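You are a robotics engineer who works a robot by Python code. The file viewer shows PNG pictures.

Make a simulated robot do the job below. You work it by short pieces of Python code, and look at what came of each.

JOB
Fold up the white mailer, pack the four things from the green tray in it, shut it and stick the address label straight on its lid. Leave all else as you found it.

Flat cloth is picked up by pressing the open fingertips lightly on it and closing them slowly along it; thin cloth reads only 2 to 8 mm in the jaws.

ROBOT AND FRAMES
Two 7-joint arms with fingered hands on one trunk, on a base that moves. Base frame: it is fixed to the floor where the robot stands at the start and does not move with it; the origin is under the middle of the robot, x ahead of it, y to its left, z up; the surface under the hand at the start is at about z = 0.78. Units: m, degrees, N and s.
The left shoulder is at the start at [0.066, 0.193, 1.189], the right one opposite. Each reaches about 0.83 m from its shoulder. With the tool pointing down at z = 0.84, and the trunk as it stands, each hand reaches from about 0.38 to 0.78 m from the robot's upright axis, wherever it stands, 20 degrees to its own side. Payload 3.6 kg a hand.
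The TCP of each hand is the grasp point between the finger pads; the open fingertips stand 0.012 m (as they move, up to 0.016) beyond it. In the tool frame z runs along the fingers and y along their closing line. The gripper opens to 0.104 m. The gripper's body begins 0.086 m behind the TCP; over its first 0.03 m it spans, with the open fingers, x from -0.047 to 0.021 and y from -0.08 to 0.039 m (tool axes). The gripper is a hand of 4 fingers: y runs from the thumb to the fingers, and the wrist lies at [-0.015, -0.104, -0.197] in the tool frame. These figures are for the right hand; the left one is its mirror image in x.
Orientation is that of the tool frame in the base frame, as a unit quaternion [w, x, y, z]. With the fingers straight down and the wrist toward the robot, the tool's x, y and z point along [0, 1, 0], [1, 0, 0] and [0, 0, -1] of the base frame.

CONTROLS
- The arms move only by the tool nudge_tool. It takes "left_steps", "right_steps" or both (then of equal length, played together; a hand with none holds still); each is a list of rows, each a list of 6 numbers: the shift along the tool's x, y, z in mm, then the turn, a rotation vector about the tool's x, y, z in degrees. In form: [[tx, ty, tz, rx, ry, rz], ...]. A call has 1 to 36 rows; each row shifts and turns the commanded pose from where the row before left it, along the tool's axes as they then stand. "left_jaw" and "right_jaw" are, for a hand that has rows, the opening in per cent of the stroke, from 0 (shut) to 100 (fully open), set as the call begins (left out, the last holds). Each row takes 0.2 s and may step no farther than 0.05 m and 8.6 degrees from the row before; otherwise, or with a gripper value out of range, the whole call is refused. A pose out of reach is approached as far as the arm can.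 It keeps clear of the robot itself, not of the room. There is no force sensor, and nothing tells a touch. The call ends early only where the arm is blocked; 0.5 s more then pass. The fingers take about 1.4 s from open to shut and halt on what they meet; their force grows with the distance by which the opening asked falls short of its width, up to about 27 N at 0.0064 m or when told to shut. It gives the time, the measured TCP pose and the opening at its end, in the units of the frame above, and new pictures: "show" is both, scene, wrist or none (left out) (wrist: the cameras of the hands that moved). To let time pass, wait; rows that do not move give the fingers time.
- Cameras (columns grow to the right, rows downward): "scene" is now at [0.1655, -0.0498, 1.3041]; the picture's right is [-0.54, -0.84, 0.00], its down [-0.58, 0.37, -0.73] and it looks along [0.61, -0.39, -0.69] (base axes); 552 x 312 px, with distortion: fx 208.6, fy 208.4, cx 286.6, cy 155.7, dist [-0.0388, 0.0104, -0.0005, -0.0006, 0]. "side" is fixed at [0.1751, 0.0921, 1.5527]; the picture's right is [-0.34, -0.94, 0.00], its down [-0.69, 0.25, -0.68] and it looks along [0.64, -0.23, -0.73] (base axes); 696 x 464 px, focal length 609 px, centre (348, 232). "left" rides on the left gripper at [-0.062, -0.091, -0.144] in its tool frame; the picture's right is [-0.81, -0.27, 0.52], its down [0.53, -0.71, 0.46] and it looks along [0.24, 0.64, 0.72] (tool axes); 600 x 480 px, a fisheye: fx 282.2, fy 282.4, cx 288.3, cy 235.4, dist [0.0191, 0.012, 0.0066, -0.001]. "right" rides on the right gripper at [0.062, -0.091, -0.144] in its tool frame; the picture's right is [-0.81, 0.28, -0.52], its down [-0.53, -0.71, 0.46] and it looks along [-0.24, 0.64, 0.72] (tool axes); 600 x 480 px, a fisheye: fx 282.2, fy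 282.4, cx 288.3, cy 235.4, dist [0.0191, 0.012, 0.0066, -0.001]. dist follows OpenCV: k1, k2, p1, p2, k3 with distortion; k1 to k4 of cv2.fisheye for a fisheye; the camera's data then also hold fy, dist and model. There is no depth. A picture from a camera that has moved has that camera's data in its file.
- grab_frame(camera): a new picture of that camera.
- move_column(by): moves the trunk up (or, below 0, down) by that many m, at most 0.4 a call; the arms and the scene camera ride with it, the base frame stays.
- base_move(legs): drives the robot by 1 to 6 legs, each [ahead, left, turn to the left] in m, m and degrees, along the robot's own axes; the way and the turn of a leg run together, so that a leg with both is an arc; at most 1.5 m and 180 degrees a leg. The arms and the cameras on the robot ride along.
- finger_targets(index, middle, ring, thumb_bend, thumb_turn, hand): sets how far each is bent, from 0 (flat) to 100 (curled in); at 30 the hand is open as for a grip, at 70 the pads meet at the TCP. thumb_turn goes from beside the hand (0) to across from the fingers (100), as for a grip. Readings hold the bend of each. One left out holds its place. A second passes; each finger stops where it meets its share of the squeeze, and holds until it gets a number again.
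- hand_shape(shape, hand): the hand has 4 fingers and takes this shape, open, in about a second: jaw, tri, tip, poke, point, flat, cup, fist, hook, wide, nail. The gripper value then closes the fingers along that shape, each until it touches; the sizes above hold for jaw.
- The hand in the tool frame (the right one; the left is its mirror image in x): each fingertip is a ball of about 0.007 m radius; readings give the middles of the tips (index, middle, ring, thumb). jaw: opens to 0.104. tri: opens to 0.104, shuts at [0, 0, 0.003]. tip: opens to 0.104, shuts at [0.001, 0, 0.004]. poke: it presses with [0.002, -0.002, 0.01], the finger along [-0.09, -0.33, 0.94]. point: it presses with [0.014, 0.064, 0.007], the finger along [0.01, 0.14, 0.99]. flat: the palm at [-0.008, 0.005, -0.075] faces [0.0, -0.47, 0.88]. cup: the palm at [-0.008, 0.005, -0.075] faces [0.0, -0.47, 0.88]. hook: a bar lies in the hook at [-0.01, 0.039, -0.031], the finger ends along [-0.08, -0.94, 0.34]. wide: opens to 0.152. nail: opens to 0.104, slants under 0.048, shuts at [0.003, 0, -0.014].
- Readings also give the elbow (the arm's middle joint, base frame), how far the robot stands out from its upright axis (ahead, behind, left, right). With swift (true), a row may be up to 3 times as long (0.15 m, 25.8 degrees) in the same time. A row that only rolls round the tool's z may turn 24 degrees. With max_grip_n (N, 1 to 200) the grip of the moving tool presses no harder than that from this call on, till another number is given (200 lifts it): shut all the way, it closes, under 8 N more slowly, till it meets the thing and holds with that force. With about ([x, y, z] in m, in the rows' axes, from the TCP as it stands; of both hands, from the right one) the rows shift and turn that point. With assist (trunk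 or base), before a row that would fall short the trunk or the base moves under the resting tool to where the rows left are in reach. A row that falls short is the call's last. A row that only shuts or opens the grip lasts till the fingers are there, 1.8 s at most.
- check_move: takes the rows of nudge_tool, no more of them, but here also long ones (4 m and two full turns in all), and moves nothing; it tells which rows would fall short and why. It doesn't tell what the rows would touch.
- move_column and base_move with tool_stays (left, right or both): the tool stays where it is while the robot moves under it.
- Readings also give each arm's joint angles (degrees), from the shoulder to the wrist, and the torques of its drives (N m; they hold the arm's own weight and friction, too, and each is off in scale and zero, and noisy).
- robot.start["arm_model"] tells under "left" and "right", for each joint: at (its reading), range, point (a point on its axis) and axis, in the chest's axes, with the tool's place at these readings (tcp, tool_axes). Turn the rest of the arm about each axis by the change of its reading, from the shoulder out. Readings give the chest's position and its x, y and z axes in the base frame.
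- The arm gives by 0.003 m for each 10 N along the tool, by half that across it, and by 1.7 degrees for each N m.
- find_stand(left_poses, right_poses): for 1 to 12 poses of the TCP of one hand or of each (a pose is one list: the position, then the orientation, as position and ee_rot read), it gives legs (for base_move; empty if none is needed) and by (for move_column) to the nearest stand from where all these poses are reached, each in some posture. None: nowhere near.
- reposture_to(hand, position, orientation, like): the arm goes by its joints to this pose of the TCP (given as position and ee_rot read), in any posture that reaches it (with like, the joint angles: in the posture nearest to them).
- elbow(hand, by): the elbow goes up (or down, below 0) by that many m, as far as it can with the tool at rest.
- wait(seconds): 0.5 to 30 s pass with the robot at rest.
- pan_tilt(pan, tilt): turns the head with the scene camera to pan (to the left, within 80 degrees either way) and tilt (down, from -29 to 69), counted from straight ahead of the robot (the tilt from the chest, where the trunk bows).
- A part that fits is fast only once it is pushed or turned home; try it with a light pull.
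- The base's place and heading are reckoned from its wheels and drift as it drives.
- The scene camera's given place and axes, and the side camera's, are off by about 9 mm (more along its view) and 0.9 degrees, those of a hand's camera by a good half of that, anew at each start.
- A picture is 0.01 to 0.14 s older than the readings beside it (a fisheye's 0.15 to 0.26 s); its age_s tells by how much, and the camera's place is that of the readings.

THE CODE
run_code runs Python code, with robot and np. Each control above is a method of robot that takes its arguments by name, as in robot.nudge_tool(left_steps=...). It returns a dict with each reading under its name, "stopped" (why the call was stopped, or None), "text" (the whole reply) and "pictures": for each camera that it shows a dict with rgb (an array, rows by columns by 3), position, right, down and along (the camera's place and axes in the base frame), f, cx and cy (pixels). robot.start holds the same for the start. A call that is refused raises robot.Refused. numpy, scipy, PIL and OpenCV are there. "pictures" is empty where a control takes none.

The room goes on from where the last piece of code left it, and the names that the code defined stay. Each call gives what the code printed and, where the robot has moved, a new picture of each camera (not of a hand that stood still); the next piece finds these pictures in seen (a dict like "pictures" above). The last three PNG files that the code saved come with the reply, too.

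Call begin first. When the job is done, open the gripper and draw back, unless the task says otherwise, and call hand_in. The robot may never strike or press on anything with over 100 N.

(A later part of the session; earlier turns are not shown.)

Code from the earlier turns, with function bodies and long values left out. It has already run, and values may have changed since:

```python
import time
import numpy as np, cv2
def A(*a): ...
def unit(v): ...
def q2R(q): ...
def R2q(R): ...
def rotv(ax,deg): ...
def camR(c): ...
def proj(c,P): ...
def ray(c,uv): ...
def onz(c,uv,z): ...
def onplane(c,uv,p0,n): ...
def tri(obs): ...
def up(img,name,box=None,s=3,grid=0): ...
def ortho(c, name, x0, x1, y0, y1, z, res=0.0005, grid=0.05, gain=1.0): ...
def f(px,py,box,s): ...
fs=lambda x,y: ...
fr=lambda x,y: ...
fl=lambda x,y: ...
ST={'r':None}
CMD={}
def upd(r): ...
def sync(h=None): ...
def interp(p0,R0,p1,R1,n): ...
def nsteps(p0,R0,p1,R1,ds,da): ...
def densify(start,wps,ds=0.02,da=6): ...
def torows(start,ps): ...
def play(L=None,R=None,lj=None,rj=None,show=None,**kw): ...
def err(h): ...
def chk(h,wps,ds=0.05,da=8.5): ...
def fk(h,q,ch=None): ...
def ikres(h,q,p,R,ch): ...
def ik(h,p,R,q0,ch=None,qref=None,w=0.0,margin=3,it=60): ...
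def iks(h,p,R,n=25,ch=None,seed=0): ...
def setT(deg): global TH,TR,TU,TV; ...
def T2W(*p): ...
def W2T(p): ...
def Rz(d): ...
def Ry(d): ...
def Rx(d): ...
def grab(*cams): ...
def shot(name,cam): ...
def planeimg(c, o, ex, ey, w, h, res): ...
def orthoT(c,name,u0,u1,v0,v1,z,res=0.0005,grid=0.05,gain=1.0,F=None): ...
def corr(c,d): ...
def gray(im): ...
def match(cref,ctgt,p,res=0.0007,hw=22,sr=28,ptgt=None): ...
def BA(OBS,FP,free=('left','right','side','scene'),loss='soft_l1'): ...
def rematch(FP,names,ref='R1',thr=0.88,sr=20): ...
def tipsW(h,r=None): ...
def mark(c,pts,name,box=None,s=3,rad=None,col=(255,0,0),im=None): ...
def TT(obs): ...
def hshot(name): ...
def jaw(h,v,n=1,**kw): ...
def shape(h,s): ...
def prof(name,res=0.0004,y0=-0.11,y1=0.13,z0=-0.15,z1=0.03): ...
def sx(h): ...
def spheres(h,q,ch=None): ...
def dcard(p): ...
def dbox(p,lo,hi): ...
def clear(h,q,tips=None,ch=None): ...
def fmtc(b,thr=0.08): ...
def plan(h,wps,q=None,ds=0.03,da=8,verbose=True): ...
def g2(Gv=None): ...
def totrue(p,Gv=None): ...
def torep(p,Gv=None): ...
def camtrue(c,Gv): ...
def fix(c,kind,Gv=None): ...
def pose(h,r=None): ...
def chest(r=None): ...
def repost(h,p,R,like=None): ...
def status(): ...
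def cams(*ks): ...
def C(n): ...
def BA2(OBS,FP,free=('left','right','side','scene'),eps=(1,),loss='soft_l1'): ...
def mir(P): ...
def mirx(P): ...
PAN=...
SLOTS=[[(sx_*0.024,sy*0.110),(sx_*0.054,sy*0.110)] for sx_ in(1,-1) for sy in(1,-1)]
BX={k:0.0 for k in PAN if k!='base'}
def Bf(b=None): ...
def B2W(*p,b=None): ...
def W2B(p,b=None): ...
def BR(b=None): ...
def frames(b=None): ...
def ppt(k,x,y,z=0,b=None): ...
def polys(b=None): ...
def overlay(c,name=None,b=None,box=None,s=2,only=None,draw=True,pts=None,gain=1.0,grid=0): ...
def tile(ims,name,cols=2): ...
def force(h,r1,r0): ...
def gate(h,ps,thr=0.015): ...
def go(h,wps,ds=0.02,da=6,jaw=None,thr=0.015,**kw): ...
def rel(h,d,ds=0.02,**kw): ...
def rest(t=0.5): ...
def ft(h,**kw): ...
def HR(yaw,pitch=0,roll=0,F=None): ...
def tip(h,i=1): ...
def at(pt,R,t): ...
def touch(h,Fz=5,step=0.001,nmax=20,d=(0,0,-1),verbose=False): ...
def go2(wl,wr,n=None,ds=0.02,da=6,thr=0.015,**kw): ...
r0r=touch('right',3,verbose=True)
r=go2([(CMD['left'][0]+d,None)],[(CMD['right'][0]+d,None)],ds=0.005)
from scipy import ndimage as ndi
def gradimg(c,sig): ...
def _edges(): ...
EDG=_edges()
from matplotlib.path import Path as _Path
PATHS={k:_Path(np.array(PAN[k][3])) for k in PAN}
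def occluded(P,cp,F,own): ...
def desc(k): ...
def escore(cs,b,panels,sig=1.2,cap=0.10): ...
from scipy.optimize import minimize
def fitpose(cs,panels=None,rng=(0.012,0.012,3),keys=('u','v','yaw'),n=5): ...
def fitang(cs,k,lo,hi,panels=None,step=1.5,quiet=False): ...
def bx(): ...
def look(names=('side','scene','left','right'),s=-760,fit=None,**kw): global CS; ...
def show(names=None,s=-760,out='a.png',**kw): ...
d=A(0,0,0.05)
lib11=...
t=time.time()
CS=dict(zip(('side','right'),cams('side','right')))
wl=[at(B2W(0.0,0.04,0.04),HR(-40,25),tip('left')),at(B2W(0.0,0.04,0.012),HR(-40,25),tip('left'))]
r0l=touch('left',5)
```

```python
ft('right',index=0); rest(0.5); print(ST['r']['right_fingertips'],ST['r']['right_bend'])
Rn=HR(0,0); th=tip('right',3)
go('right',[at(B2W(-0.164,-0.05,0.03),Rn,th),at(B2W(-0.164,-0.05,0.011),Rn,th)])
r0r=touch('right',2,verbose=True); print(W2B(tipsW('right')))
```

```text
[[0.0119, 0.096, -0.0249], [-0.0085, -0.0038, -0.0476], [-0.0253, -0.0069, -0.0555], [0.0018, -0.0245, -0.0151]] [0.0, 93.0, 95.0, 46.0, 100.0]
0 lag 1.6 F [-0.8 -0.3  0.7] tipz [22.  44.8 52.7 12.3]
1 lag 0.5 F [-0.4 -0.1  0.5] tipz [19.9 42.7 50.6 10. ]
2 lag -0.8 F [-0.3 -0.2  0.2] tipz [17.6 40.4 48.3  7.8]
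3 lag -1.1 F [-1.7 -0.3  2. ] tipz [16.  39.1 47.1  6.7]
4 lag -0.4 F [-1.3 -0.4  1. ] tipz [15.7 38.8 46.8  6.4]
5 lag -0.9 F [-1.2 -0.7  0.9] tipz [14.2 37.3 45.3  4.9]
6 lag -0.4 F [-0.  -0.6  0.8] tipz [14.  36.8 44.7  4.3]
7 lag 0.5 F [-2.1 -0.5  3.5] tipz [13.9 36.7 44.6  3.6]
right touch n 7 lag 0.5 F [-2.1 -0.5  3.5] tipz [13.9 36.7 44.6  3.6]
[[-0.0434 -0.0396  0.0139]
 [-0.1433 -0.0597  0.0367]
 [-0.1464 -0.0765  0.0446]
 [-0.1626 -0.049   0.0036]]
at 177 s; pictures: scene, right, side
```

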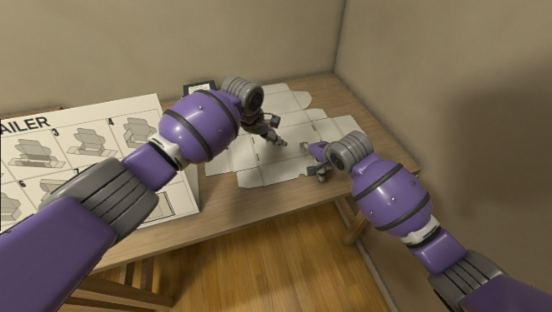

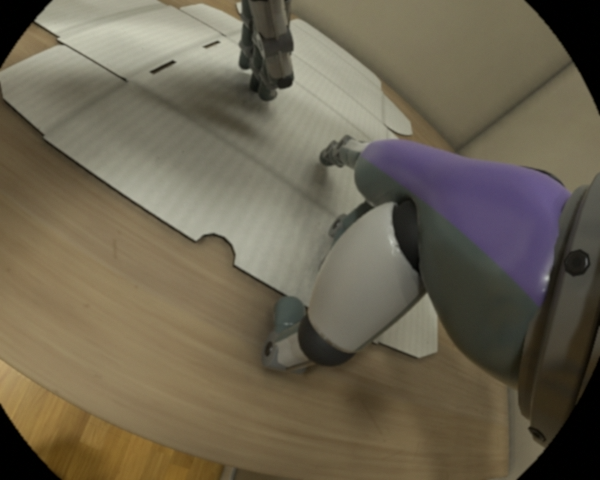

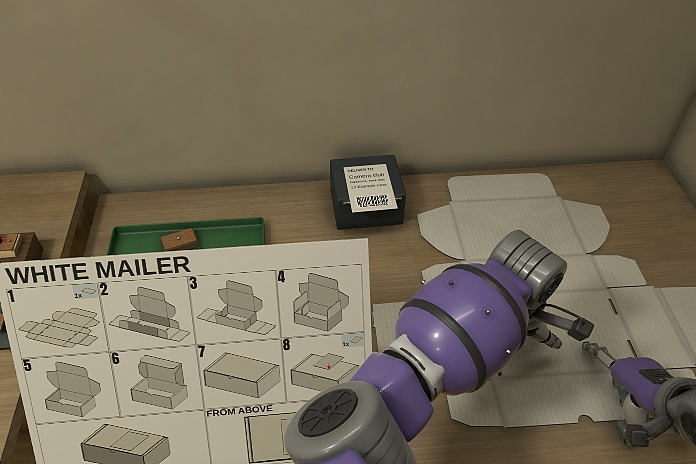

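```python
ims=[]
for i in range(10):
    r=rel('right',BR()@A(0.002,0,0),thr=None); F=force('right',r,r0r)
    print(i,(W2B(tipsW('right'))[3]*1000).round(1),F.round(1),W2T(err('right')[0]).round(1),r['right_fingertips'][3])
    if i in(4,7,9) or F[0]<-7:
        rest(); c=grab('right')[0]; ims.append(up(c['rgb'],None,(150,200,350,380),3))
    if F[0]<-7: break
tile(ims,'a.png',3)
```

```text
0 [-161.8  -49.1    4.3] [-2.  -0.4  3.1] [-1.2  0.7  1.1] [0.002, -0.0231, -0.0152]
1 [-159.8  -50.2    4. ] [-2.  -0.7  3.2] [-1.2 -0.4  0.8] [0.002, -0.0231, -0.0152]
2 [-157.   -49.3    4.3] [-2.3 -0.7  3.9] [-0.4  0.4  1.1] [0.002, -0.0231, -0.0152]
3 [-160.3  -48.8    3.5] [-4.3 -0.9  5.1] [-3.2  2.1  1.5] [0.0009, -0.0256, -0.014]
4 [-156.4  -49.7    4.7] [-5.9 -0.3  5.7] [-1.2  0.9  1.4] [0.0013, -0.0258, -0.0152]
5 [-157.7  -52.     5. ] [-6.6 -1.2  7.1] [-3.3 -0.2  1.9] [0.0001, -0.027, -0.015]
6 [-154.4  -50.3    5.2] [-6.9 -1.2  7. ] [-1.9  1.4  2.1] [0.0001, -0.027, -0.015]
7 [-152.5  -50.9    4.5] [-7.4 -0.8  7.3] [-2.1  0.8  1.4] [0.0001, -0.027, -0.015]
at 182 s; pictures: scene, right, side, a.png
```

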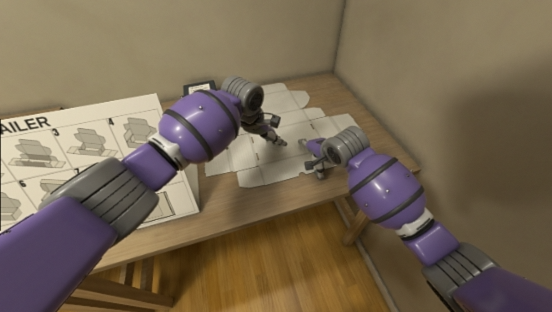

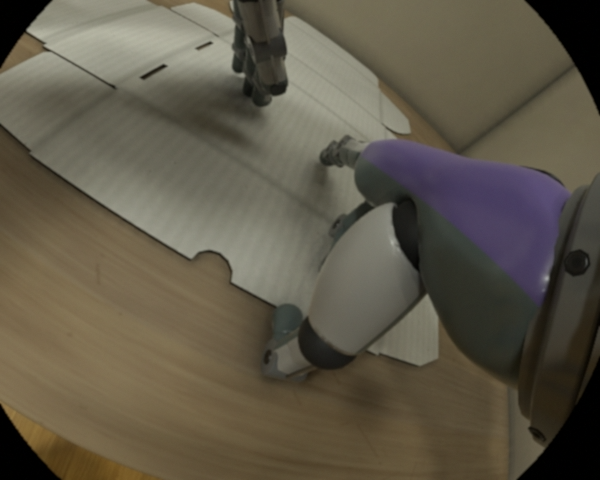

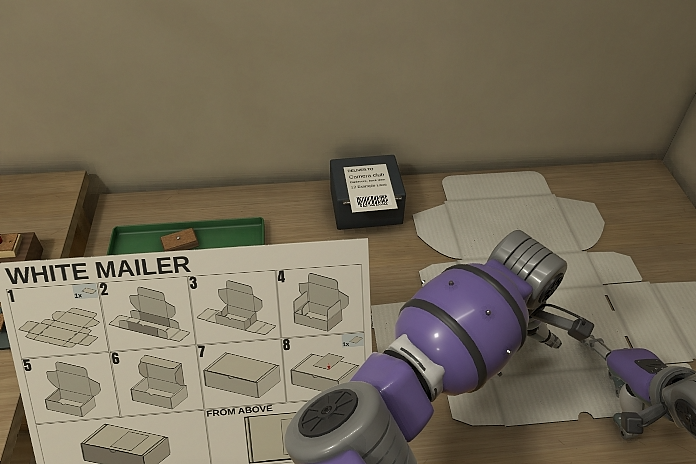

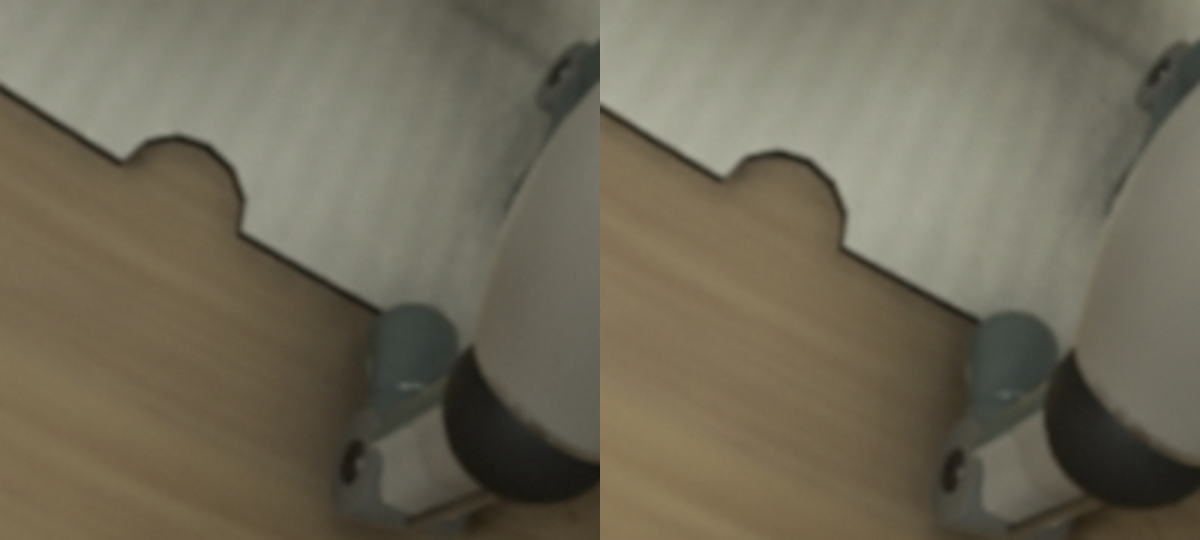

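```python
ims=[]
for i in range(6):
    r=rel('right',BR()@A(0.0005,0,0.002),thr=None); F=force('right',r,r0r)
    print(i,(W2B(tipsW('right'))[3]*1000).round(1),F.round(1),W2T(err('right')[0]).round(1),r['right_fingertips'][3])
    if i in(1,3,5):
        rest(); c=grab('right')[0]; ims.append(up(c['rgb'],None,(150,200,350,380),3))
tile(ims,'a.png',3)
```

```text
0 [-152.1  -51.1    4.6] [-3.7 -0.8  1. ] [-2.2  0.6 -0.5] [0.0001, -0.027, -0.015]
1 [-151.8  -52.     6.2] [-2.9 -1.  -0.9] [-2.4 -0.3 -0.9] [0.0001, -0.027, -0.015]
2 [-150.   -52.4    7.4] [-2.2 -0.9 -1.4] [-1.7 -1.4 -1.6] [0.0007, -0.0264, -0.015]
3 [-145.   -49.9   11.3] [-0.2 -0.5 -0.2] [ 0.1  0.3 -0.5] [0.0016, -0.0236, -0.0158]
4 [-144.6  -49.6   14.5] [-0.3 -0.2 -0.3] [-0.1  0.6  0.7] [0.0016, -0.0236, -0.0158]
5 [-144.6  -50.3   15.9] [-0.4 -0.5 -0.3] [-0.6 -0.1  0.1] [0.0016, -0.0236, -0.0158]
at 187 s; pictures: scene, right, side, a.png
```

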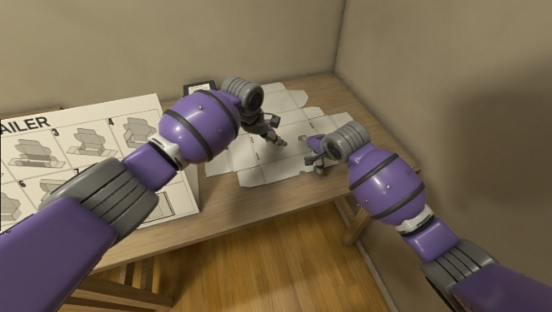

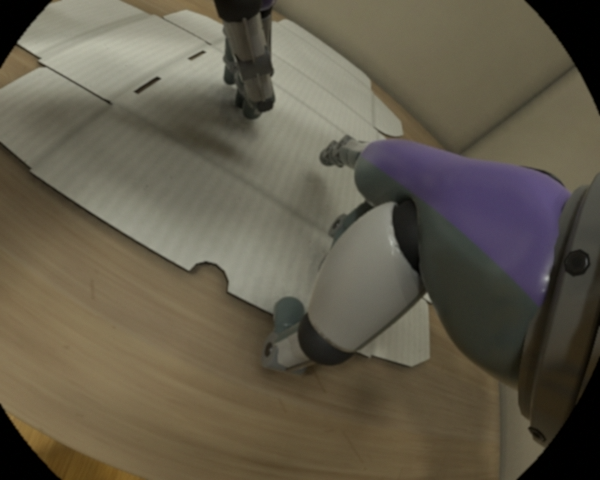

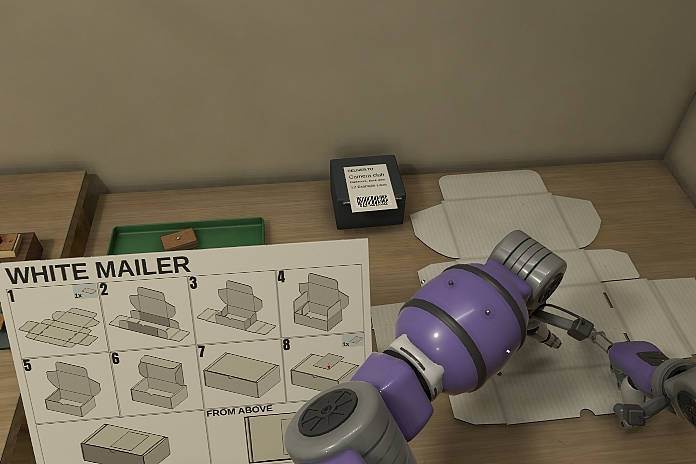

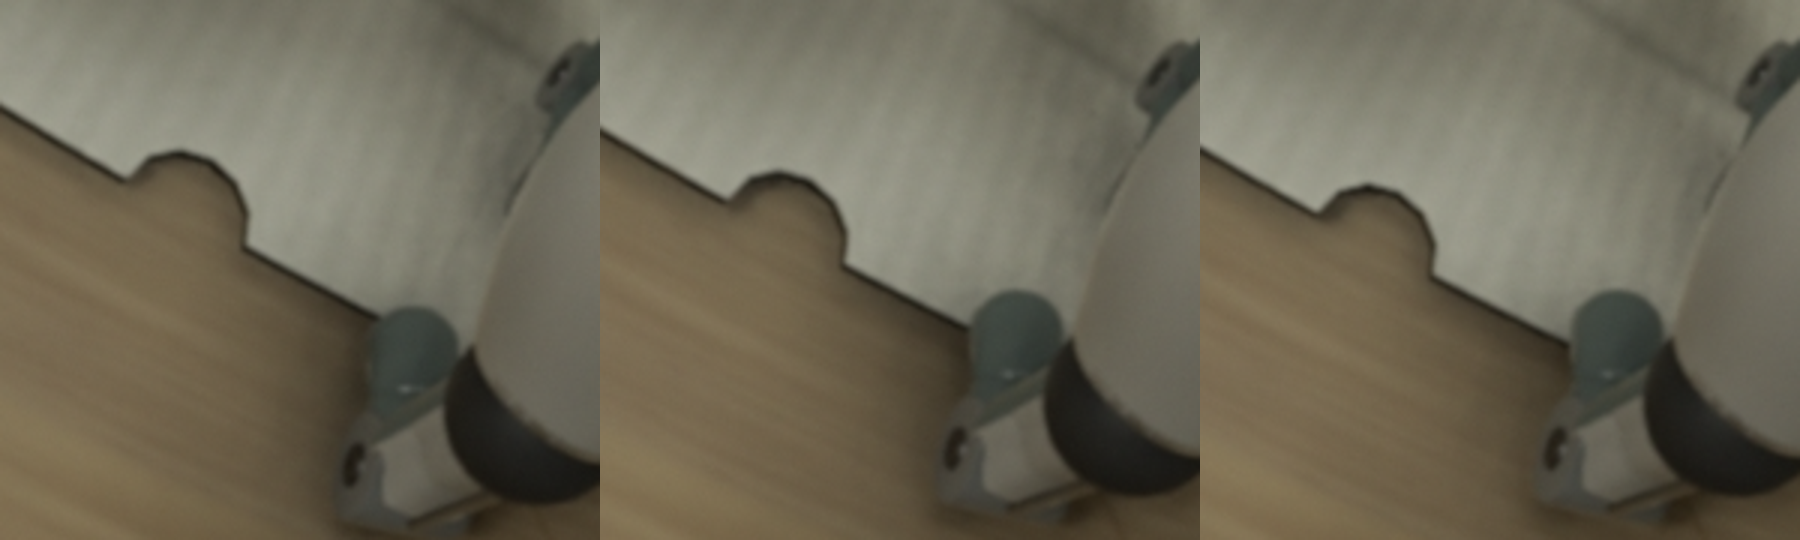

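```python
d=A(0,0,0.05)
go2([(CMD['left'][0]+d,None)],[(CMD['right'][0]+d,None)],ds=0.015); shape('right','flat'); rest(1.0)
BX['yaw']+=2
CS=dict(zip(('side','right'),cams('side','right'))); fitpose(list(CS.values()),rng=(0.006,0.006,3),n=3)
for yaw in (0,15,30):
  for pit in (0,15):
    print(yaw,pit,end=' '); plan('left',[at(B2W(0.09,0.205,0.01),HR(yaw,pit),tip('left'))])
for yaw in (0,15):
  for pit in (0,15):
    print(yaw,pit,end=' '); plan('right',[at(B2W(0.09,-0.215,0.01),HR(yaw,pit),tip('right'))])
show()
```

```text
pose {'u': np.float64(0.6462), 'v': np.float64(-0.2409), 'yaw': np.float64(0.3553)}
0 0 [ 0.6296 -0.0468  0.7742] q [ 72.  20. -57.  75.  16. -69.  58.] el [0.33 0.18 0.99] ikerr 0.0 card:0.006(fore) table:0.054(palm)
0 15 [ 0.6283 -0.0468  0.8021] q [ 80.  16. -55.  64.  33. -78.  47.] el [0.36 0.16 1.02] ikerr 0.0 card:-0.012(fore) table:0.076(palm)
15 0 [ 0.6362 -0.0737  0.7742] q [ 76.  11. -60.  65.  10. -77.  73.] el [0.34 0.13 1.  ] ikerr 0.0 card:0.029(fore) table:0.054(palm)
15 15 [ 0.6349 -0.074   0.8021] q [ 83.   9. -55.  56.  28. -81.  62.] el [0.37 0.12 1.03] ikerr 0.0 card:0.012(fore) table:0.076(palm)
30 0 [ 0.6495 -0.0979  0.7742] q [ 82.  -1. -61.  46.   9. -79.  85.] el [0.35 0.06 1.02] ikerr 0.0 card:0.045(fore) table:0.054(palm)
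30 15 [ 0.6484 -0.0986  0.8021] q [ 88.  -1. -56.  39.  25. -80.  74.] el [0.37 0.06 1.06] ikerr 0.0 card:0.036(fore) table:0.076(palm)
0 0 [ 0.6317 -0.4447  0.7736] q [ 76.  21. -21.  40.  40. -50. -17.] el [ 0.25 -0.38  1.02] ikerr 0.0 table:0.054(palm)
0 15 [ 0.6303 -0.4447  0.8016] q [ 98.  12. -24.   5.  36. -54. -25.] el [ 0.32 -0.34  1.12] ikerr 14.2 
15 0 [ 0.6325 -0.4725  0.7736] q [ 92.  18. -19.   5.  60. -46. -60.] el [ 0.3  -0.37  1.09] ikerr 9.3 wallR:0.060(fore) table:0.058(palm)
15 15 [ 0.6312 -0.4728  0.8016] q [ 98.  15. -25.   5.  45. -57. -45.] el [ 0.31 -0.36  1.12] ikerr 25.5
at 190 s; pictures: scene, right, left, side, a.png
```

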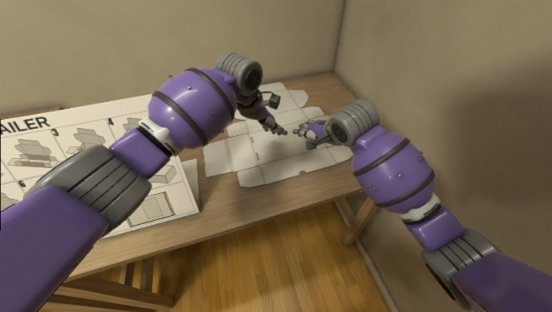

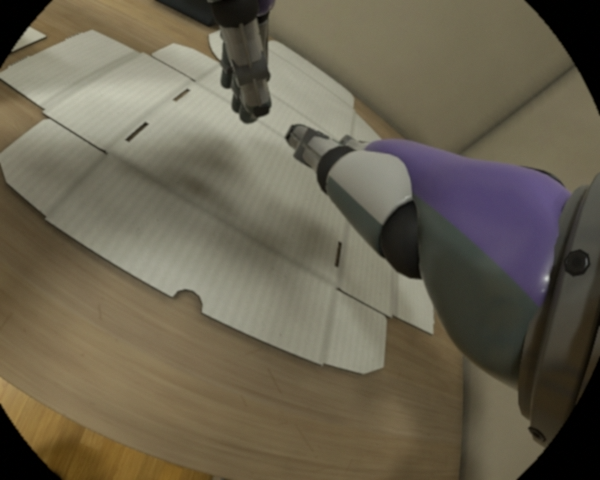

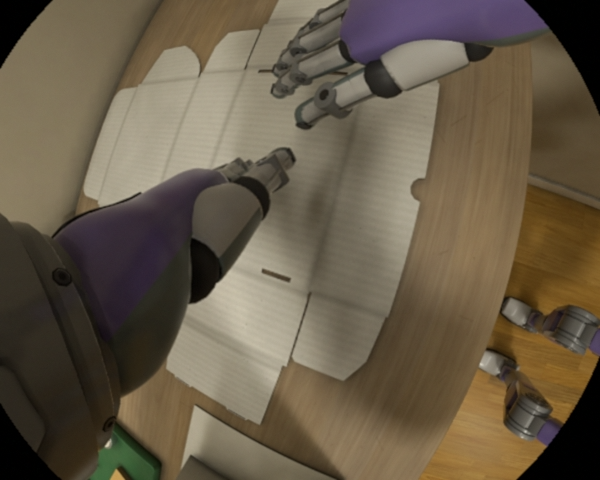

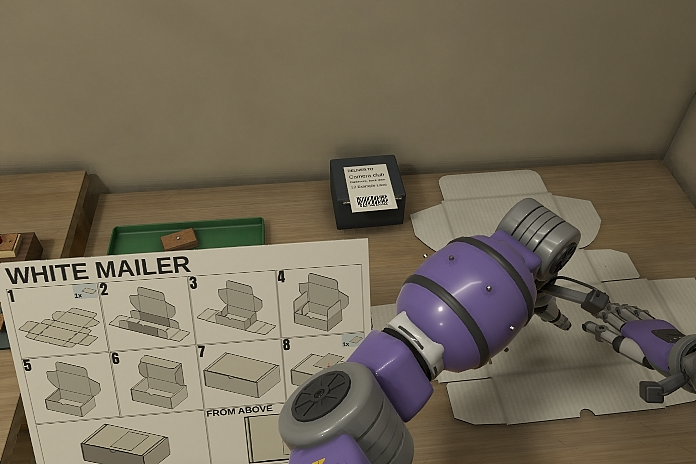

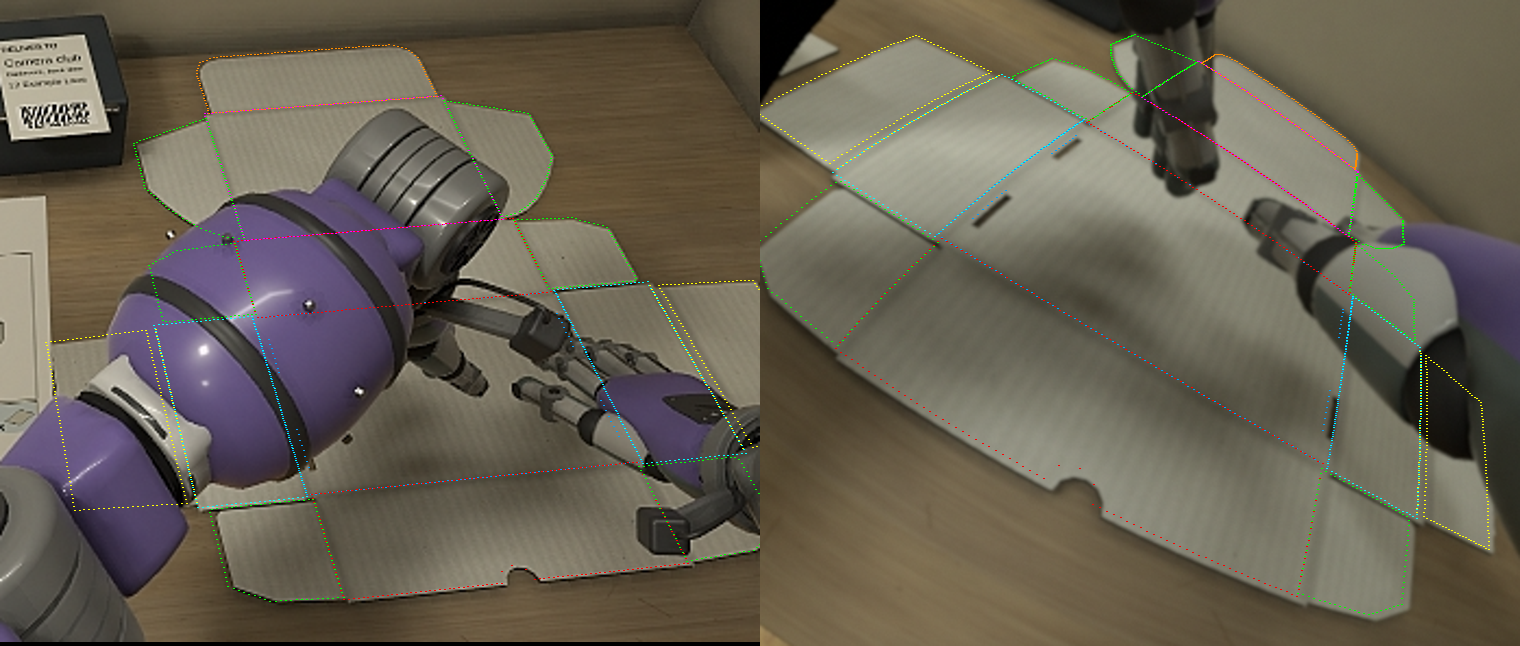

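```python
for h in ('left','right'):
    ft(h,index=15,middle=15,ring=15)
rest(0.5); print(ST['r']['left_fingertips'],ST['r']['right_fingertips'])
Rl=HR(20,-15); Rr_=HR(0,-15)
wl=[at(B2W(0.02,0.12,0.08),HR(0,0),tip('left')),at(B2W(0.092,0.218,0.05),Rl,tip('left')),at(B2W(0.092,0.218,0.012),Rl,tip('left'))]
wr=[at(B2W(0.02,-0.14,0.08),HR(0,-5),tip('right')),at(B2W(0.092,-0.225,0.05),Rr_,tip('right')),at(B2W(0.092,-0.225,0.012),Rr_,tip('right'))]
plan('left',wl); plan('right',wr)
go('right',wr,ds=0.015); go('left',wl,ds=0.015,thr=0.02); status()
r0l=touch('left',1.5); r0r=touch('right',1.5)
print(W2B(tipsW('left')),W2B(tipsW('right')))
```

```text
[[-0.0072, 0.0802, -0.0079], [0.0114, 0.0844, -0.0036], [0.0304, 0.08, -0.009], [-0.0403, 0.0563, -0.0479]] [[0.009, 0.0798, -0.0087], [-0.0113, 0.0835, -0.002], [-0.0298, 0.0806, -0.0082], [0.0412, 0.0572, -0.0468]]
[ 0.5812 -0.1327  0.8594] q [ 78.  13. -61.  86.  16. -88.  65.] el [0.35 0.14 1.01] ikerr 0.0 card:0.054(fore)
[ 0.6653 -0.0611  0.8077] q [ 76.  11. -63.  68.  -4. -79.  84.] el [0.34 0.13 1.  ] ikerr 0.0 card:0.041(fore)
[ 0.6653 -0.0611  0.7697] q [ 75.   9. -65.  61.  -6. -74.  87.] el [0.34 0.12 0.99] ikerr 0.0 card:0.037(fore) table:0.049(palm)
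[ 0.584  -0.37    0.8537] q [ 59.  27. -19.  86.  30. -68.   6.] el [ 0.18 -0.4   0.97] ikerr 0.0 
[ 0.6594 -0.4545  0.8095] q [ 70.  23. -18.  49.  45. -40. -21.] el [ 0.23 -0.39  1.  ] ikerr 0.0 
[ 0.6594 -0.4545  0.7715] q [ 72.  21. -18.  38.  51. -33. -30.] el [ 0.24 -0.38  1.  ] ikerr 0.0 table:0.051(palm)
left T [ 0.6626 -0.0609  0.7668] q [ 75   9 -67  60  -5 -74  88] el [0.336 0.119 0.992] err [-2.7  0.1 -2.9] [0.3 0.2 0.1] w 0.0402 card:0.037(fore) table:0.047(palm)
right T [ 0.6582 -0.4538  0.7705] q [ 72  21 -17  38  50 -34 -30] el [ 0.239 -0.383  1.   ] err [-1.2  0.7 -1. ] [ 0.   0.2 -0. ] w 0.04 table:0.050(palm)
left touch n 7 lag 1.9 F [ 1.2 -0.3  1.7] tipz [ 6.6  1.7  7.8 38.7]
right touch n 9 lag 2.7 F [-1.6 -0.5  1.6] tipz [ 8.8  4.9  8.4 40.4]
[[0.0912 0.1979 0.0058]
 [0.0923 0.2173 0.0052]
 [0.0792 0.2343 0.0063]
 [0.0726 0.1565 0.0375]] [[ 0.0867 -0.204   0.0088]
 [ 0.0928 -0.2241  0.0049]
 [ 0.0875 -0.2428  0.0084]
 [ 0.0551 -0.1729  0.0404]]
at 215 s; pictures: scene, right, left, side
```

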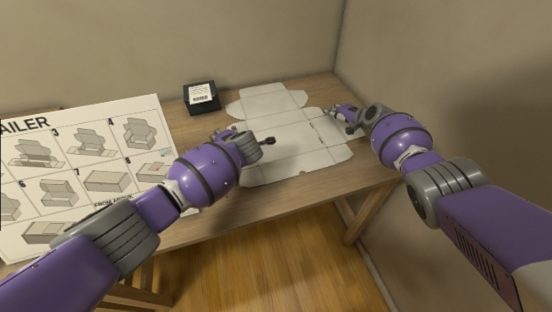

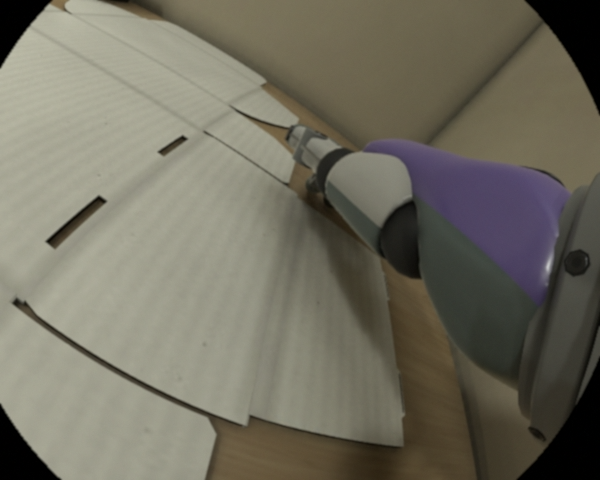

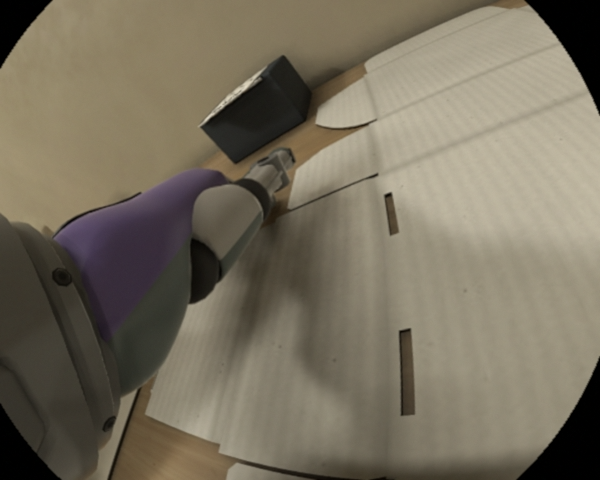

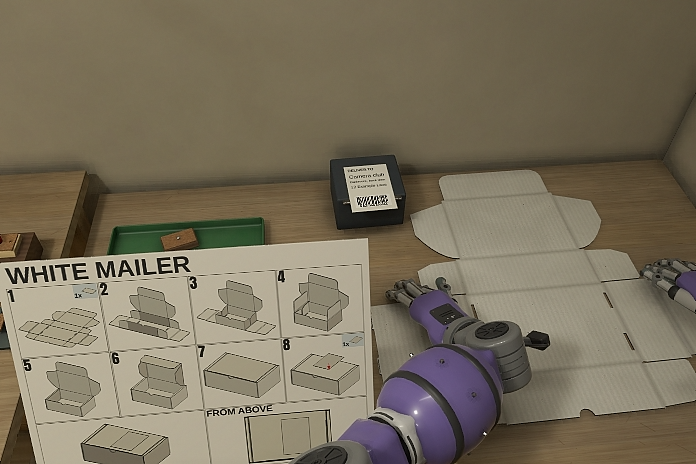

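```python
d=T2W(-0.05,-0.005,0)
r=go2([(CMD['left'][0]+d,None)],[(CMD['right'][0]+d,None)],ds=0.006); status(); print(force('left',r,r0l),force('right',r,r0r))
print(W2B(tipsW('left'))[:,2],W2B(tipsW('right'))[:,2])
BX['u']-=0.036; BX['v']-=0.004
rest(); look(('side',),fit=lambda cs:fitpose(cs,n=5))
```

```text
left T [ 0.6147 -0.0667  0.7593] q [ 70  12 -67  72  -8 -82  90] el [0.317 0.136 0.969] err [-0.6 -0.7 -2.4] [ 0.4  0.1 -0.1] w 0.0402 card:0.057(fore) table:0.038(palm)
right T [ 0.6083 -0.4592  0.762 ] q [ 58  26 -15  58  47 -37 -21] el [ 0.182 -0.401  0.965] err [-1.1  0.3  0.5] [0. 0. 0.] w 0.0399 table:0.040(palm)
[1.4998 0.6114 1.5351] [1.9295 1.6627 0.3127]
[0.0043 0.003  0.006  0.0369] [0.008  0.0044 0.0077 0.0394]
pose {'u': np.float64(0.6154), 'v': np.float64(-0.2415), 'yaw': np.float64(0.1272)}
at 218 s; pictures: scene, right, left, side, a.png
```

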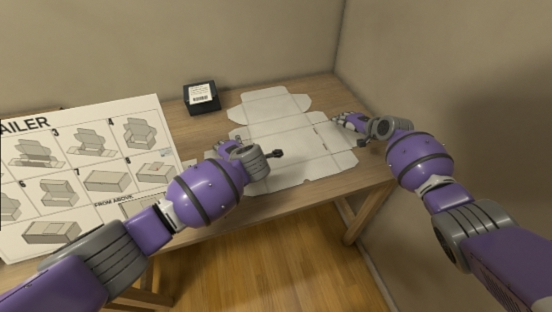

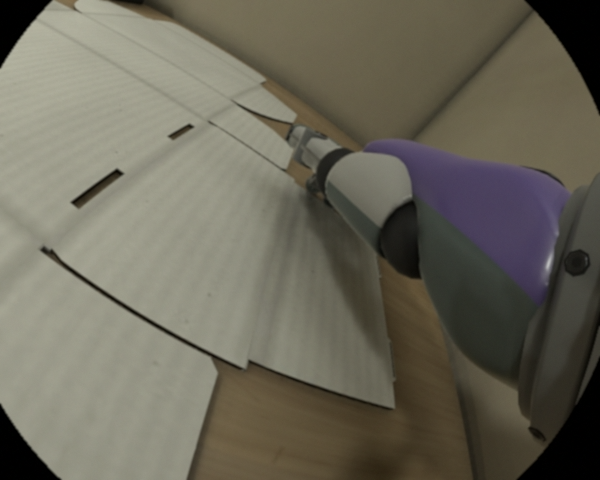

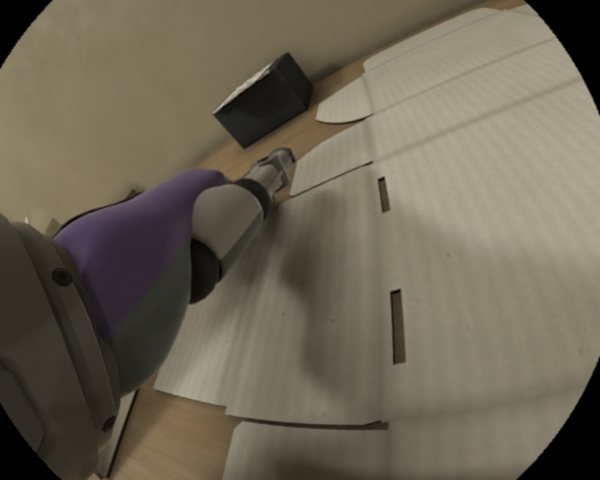

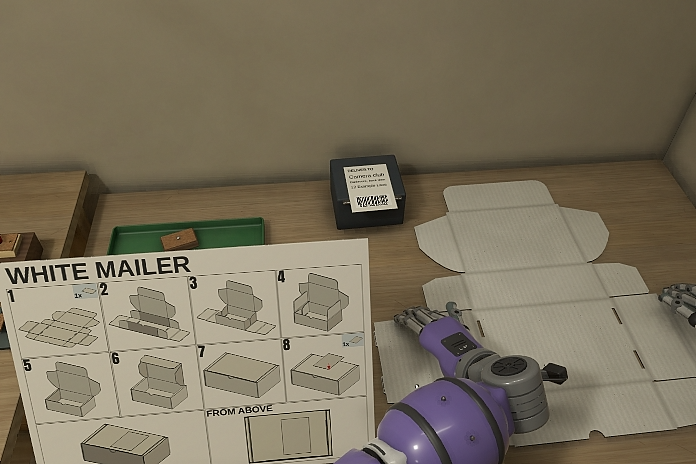

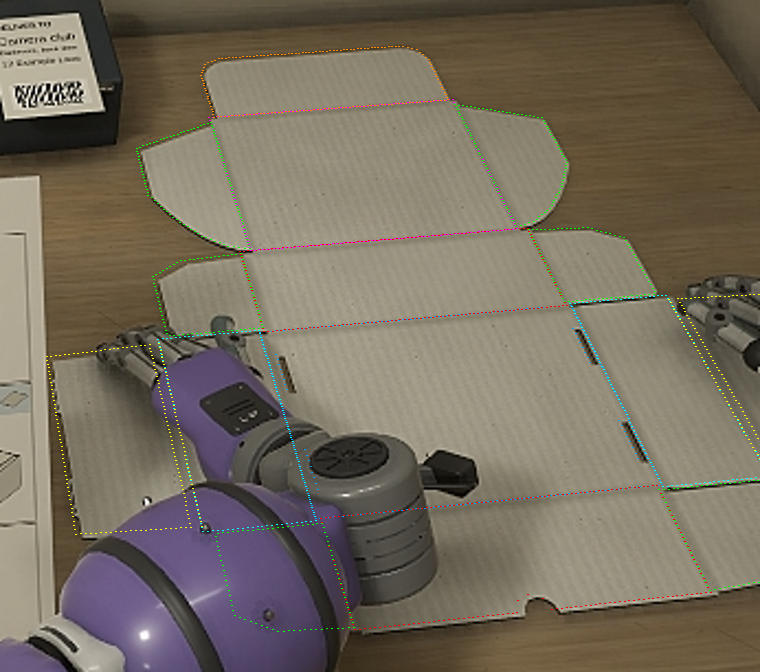

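```python
for k in range(2):
    d=T2W(-0.049,-0.006,0)
    r=go2([(CMD['left'][0]+d,None)],[(CMD['right'][0]+d,None)],ds=0.007); status()
    print(W2B(tipsW('left'))[:,2],W2B(tipsW('right'))[:,2])
BX['u']-=0.098; BX['v']-=0.012
d=T2W(0.004,0,0.0); d2=T2W(0.004,0,0.06)
go2([(CMD['left'][0]+d,None),(CMD['left'][0]+d2,None)],[(CMD['right'][0]+d,None),(CMD['right'][0]+d2,None)],ds=0.015)
lib12=r'''
def fitpose(cs,panels=None,rng=(0.008,0.008,2),keys=('u','v','yaw'),n=3,quiet=False):
    panels=panels or list(PAN); sc={'u':0.001,'v':0.001,'dz':0.001}; sv=A([sc.get(k,0.3 if k in('yaw','pitch','roll') else 0.8) for k in keys])
    def f(x,sig):
        b=dict(BX); b.update({k:BX[k]+x[i]*sv[i] for i,k in enumerate(keys)}); return -escore(cs,b,panels,sig)
    x=np.zeros(len(keys))
    if rng:
        import itertools
        g=[np.linspace(-r,r,n)/s for r,s in zip(rng,sv)]+[[0]]*(len(keys)-len(rng))
        x=A(min(itertools.product(*g),key=lambda x:f(x,3.0)))
    for sig,st in ((2.5,3),(1.5,1.5),(1.0,0.7)):
        best=f(x,sig)
        for rep in range(4):
            imp=False
            for i in range(len(x)):
                for sg in (1,-1):
                    while True:
                        y=x.copy(); y[i]+=sg*st; v=f(y,sig)
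                        if v<best-1e-3: x,best,imp=y,v,True
                        else: break
            if not imp: break
    for i,k in enumerate(keys): BX[k]=float(BX[k]+x[i]*sv[i])
    if not quiet: print('pose',{k:round(BX[k],4) for k in keys})
'''
open('lib12.py','w').write(lib12); exec(lib12)
rest(); look(('side','left','right'),fit=lambda cs:fitpose(cs))
```

```text
left T [ 0.5642 -0.0722  0.7602] q [ 66  14 -69  83 -11 -90  92] el [0.304 0.151 0.957] err [-2.1 -0.1 -1.5] [0.2 0.1 0.2] w 0.0394 table:0.039(palm)
right T [ 0.5616 -0.4647  0.7629] q [ 48  31 -12  72  46 -39 -16] el [ 0.127 -0.418  0.95 ] err [1.2 0.8 1.4] [ 0.1 -0.1  0. ] w 0.0402 wallR:0.078(fore) table:0.042(palm)
[0.006  0.0034 0.0067 0.0378] [0.0087 0.005  0.0088 0.0404]
left T [ 0.516  -0.0809  0.762 ] q [ 62  15 -72  92 -14 -97  94] el [0.287 0.158 0.946] err [-1.3 -2.9  0.3] [0.3 0.1 0. ] w 0.0398 table:0.041(palm)
right T [ 0.5109 -0.4715  0.7612] q [ 37  36  -8  83  46 -40 -12] el [ 0.078 -0.431  0.943] err [-0.5 -0.  -0.3] [ 0.1  0.  -0. ] w 0.0402 wallR:0.070(fore) table:0.040(palm)
[0.011  0.0055 0.0085 0.0396] [0.0067 0.0028 0.0069 0.0386]
pose {'u': 0.5144, 'v': -0.252, 'yaw': 1.2272}
at 224 s; pictures: scene, right, left, side, a.png
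```

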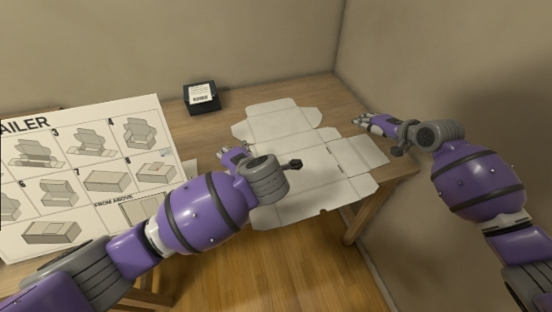

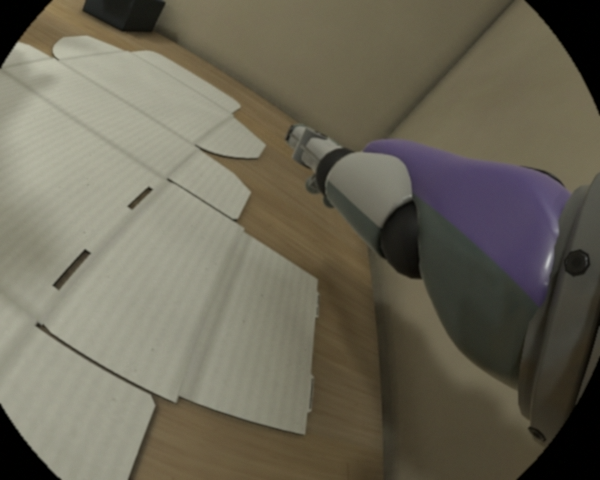

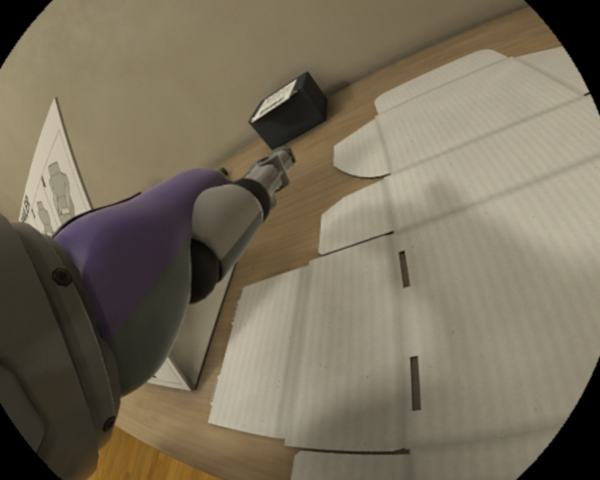

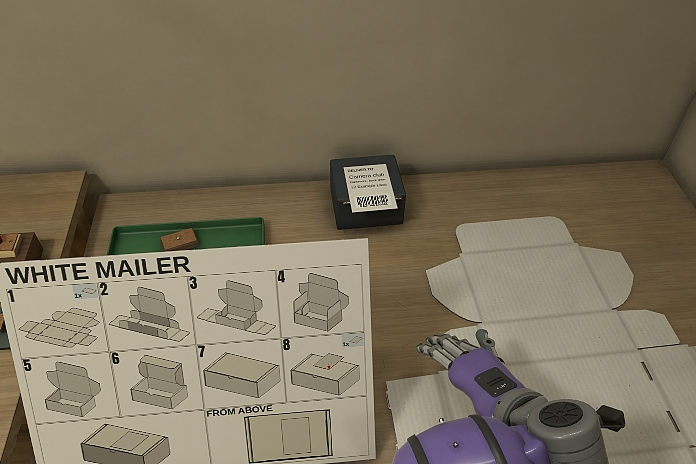

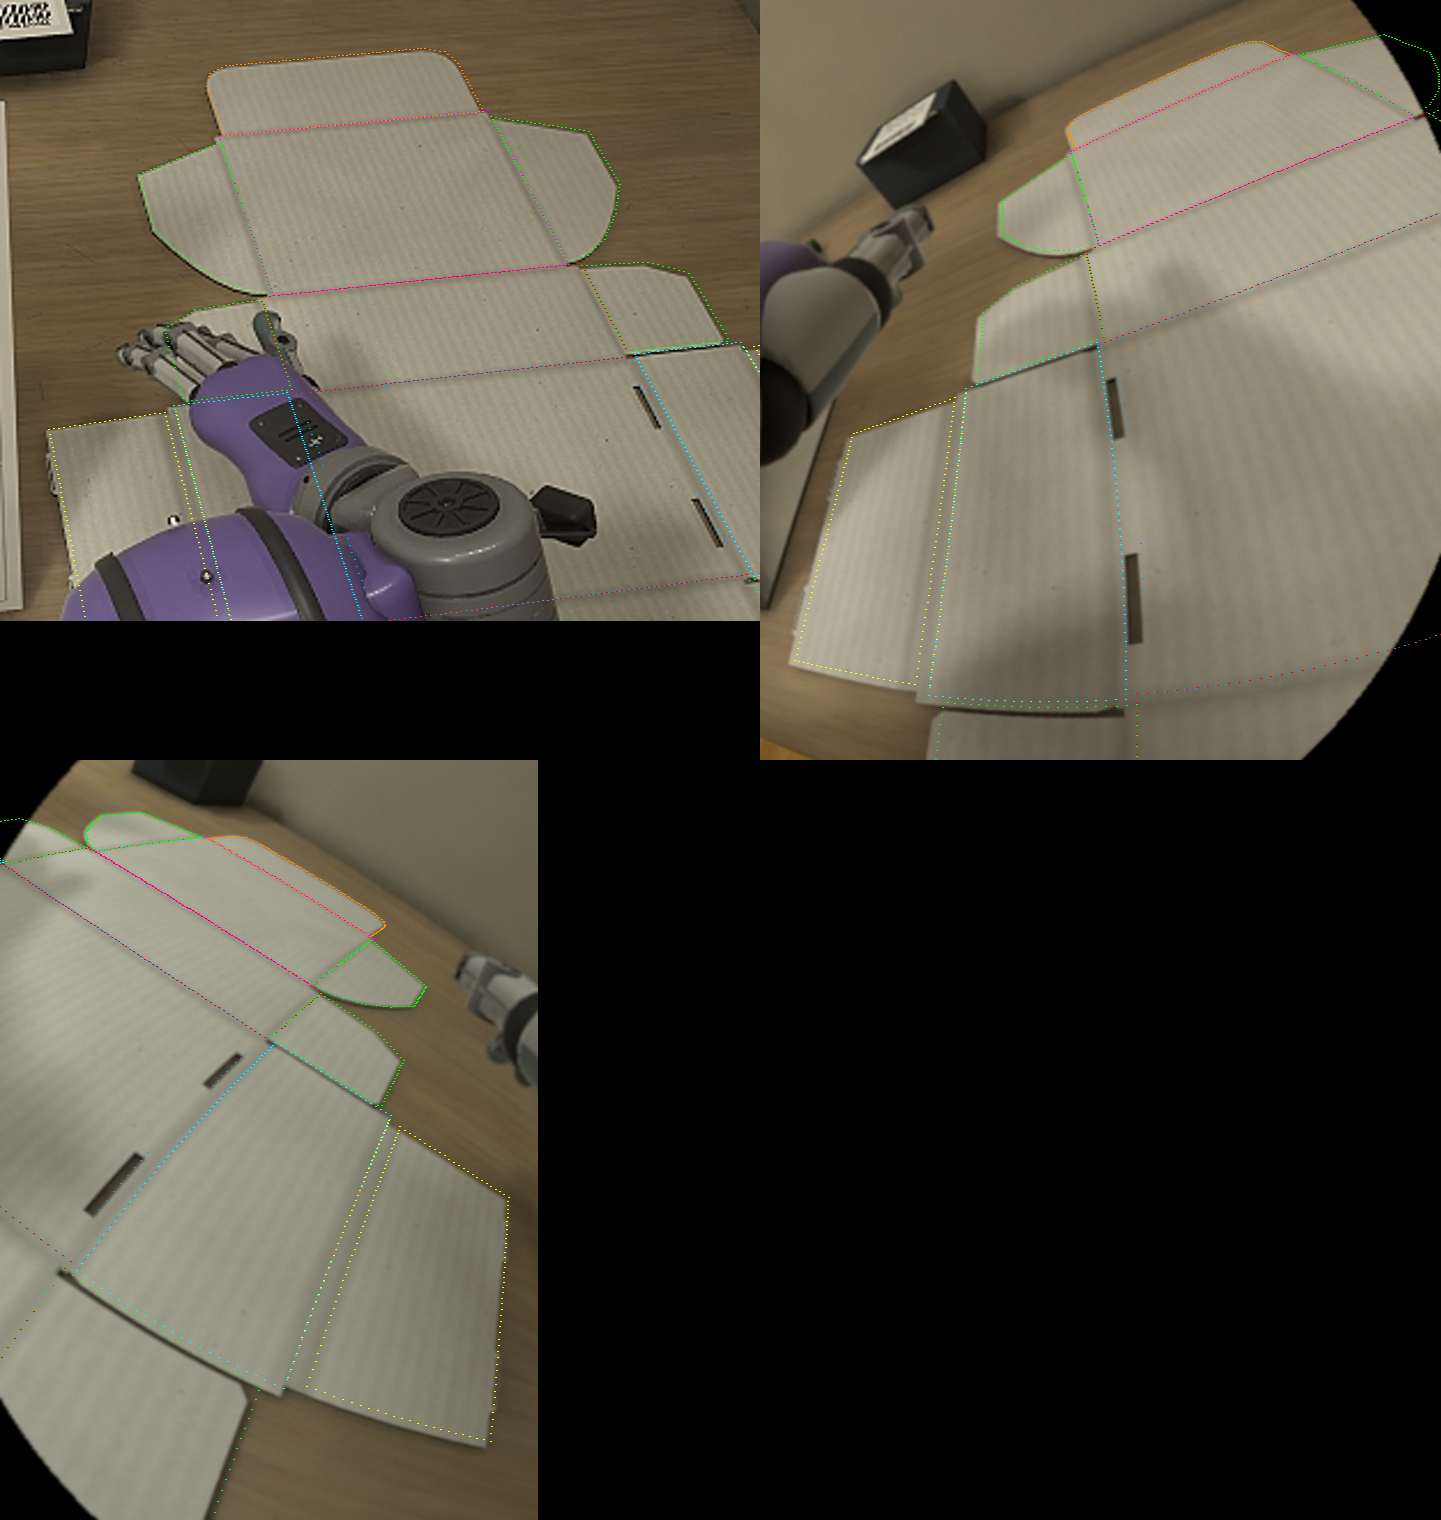

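```python
shape('left','flat'); rel('right',(0,0,0.03)); shape('right','nail'); jaw('right',30); ft('right',index=0); ft('right',index=0); rest()
print(ST['r']['right_fingertips'])
wl=[at(B2W(0.03,0.1,0.08),HR(-20,10),tip('left')),at(B2W(0.02,0.045,0.04),HR(-45,22),tip('left')),at(B2W(0.02,0.045,0.012),HR(-45,22),tip('left'))]
plan('left',wl)
def onface(k,x,y,ang,off,b=None):
    bb=dict(b or BX); 
    if isinstance(ang,dict): bb.update(ang)
    elif ang is not None: bb[k]=ang
    return ppt(k,x,y,off,bb)
Rn=HR(10,5); th=tip('right',3)
wr=[at(B2W(-0.10,-0.10,0.09),Rn,th),at(B2W(-0.17,-0.06,0.04),Rn,th),at(B2W(-0.17,-0.06,-0.018),Rn,th),at(B2W(-0.135,-0.06,-0.018),Rn,th)]+[at(onface('f',-0.135,-0.06,a,-0.0097),Rn,th) for a in (0,30,60,90,120)]
plan('right',wr)
```

```text
[[0.0121, 0.0957, -0.0235], [-0.0088, -0.004, -0.0466], [-0.0247, -0.0062, -0.0553], [0.0016, -0.0238, -0.0153]]
[ 0.4366 -0.1276  0.8624] q [ 71.  19. -62. 113.  27. -99.  59.] el [0.33 0.18 0.98] ikerr 0.0 
[ 0.4493 -0.1419  0.8448] q [ 78.  15. -63.  95.  45. -92.  30.] el [0.35 0.15 1.01] ikerr 0.0 
[ 0.4493 -0.1419  0.8168] q [ 76.  15. -65.  93.  43. -89.  29.] el [0.34 0.15 1.  ] ikerr 0.0 
[ 0.4388 -0.3513  0.8557] q [ 43.  41. -16. 113.  43. -81.   8.] el [ 0.09 -0.45  0.97] ikerr 0.0 wallR:0.073(fore)
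[ 0.368  -0.3128  0.8057] q [ 26.  42. -15. 125.  35. -75.  13.] el [ 0.02 -0.45  0.95] ikerr 0.0 
[ 0.368  -0.3128  0.7477] q [ 23.  39. -18. 117.  30. -66.  10.] el [ 0.01 -0.43  0.94] ikerr 0.0 table:0.028(palm)
[ 0.403  -0.312   0.7477] q [ 30.  36. -20. 111.  31. -67.   8.] el [ 0.04 -0.42  0.93] ikerr 0.0 table:0.026(palm)
[ 0.403 -0.312  0.756] q [ 30.  36. -20. 112.  31. -68.   9.] el [ 0.04 -0.42  0.93] ikerr 0.0 table:0.035(palm)
[ 0.4062 -0.312   0.7875] q [ 33.  37. -19. 116.  33. -74.  10.] el [ 0.05 -0.43  0.94] ikerr 0.0 table:0.051(palm)
[ 0.4248 -0.3116  0.8132] q [ 38.  37. -19. 115.  35. -78.  10.] el [ 0.08 -0.43  0.94] ikerr 0.0 table:0.079(palm)
[ 0.4537 -0.311   0.8262] q [ 44.  34. -21. 111.  36. -80.   9.] el [ 0.11 -0.42  0.95] ikerr 0.0 
[ 0.4853 -0.3103  0.8229] q [ 49.  31. -23. 103.  35. -79.   7.] el [ 0.13 -0.41  0.95] ikerr 0.0
at 232 s; pictures: scene, right, left, side
```

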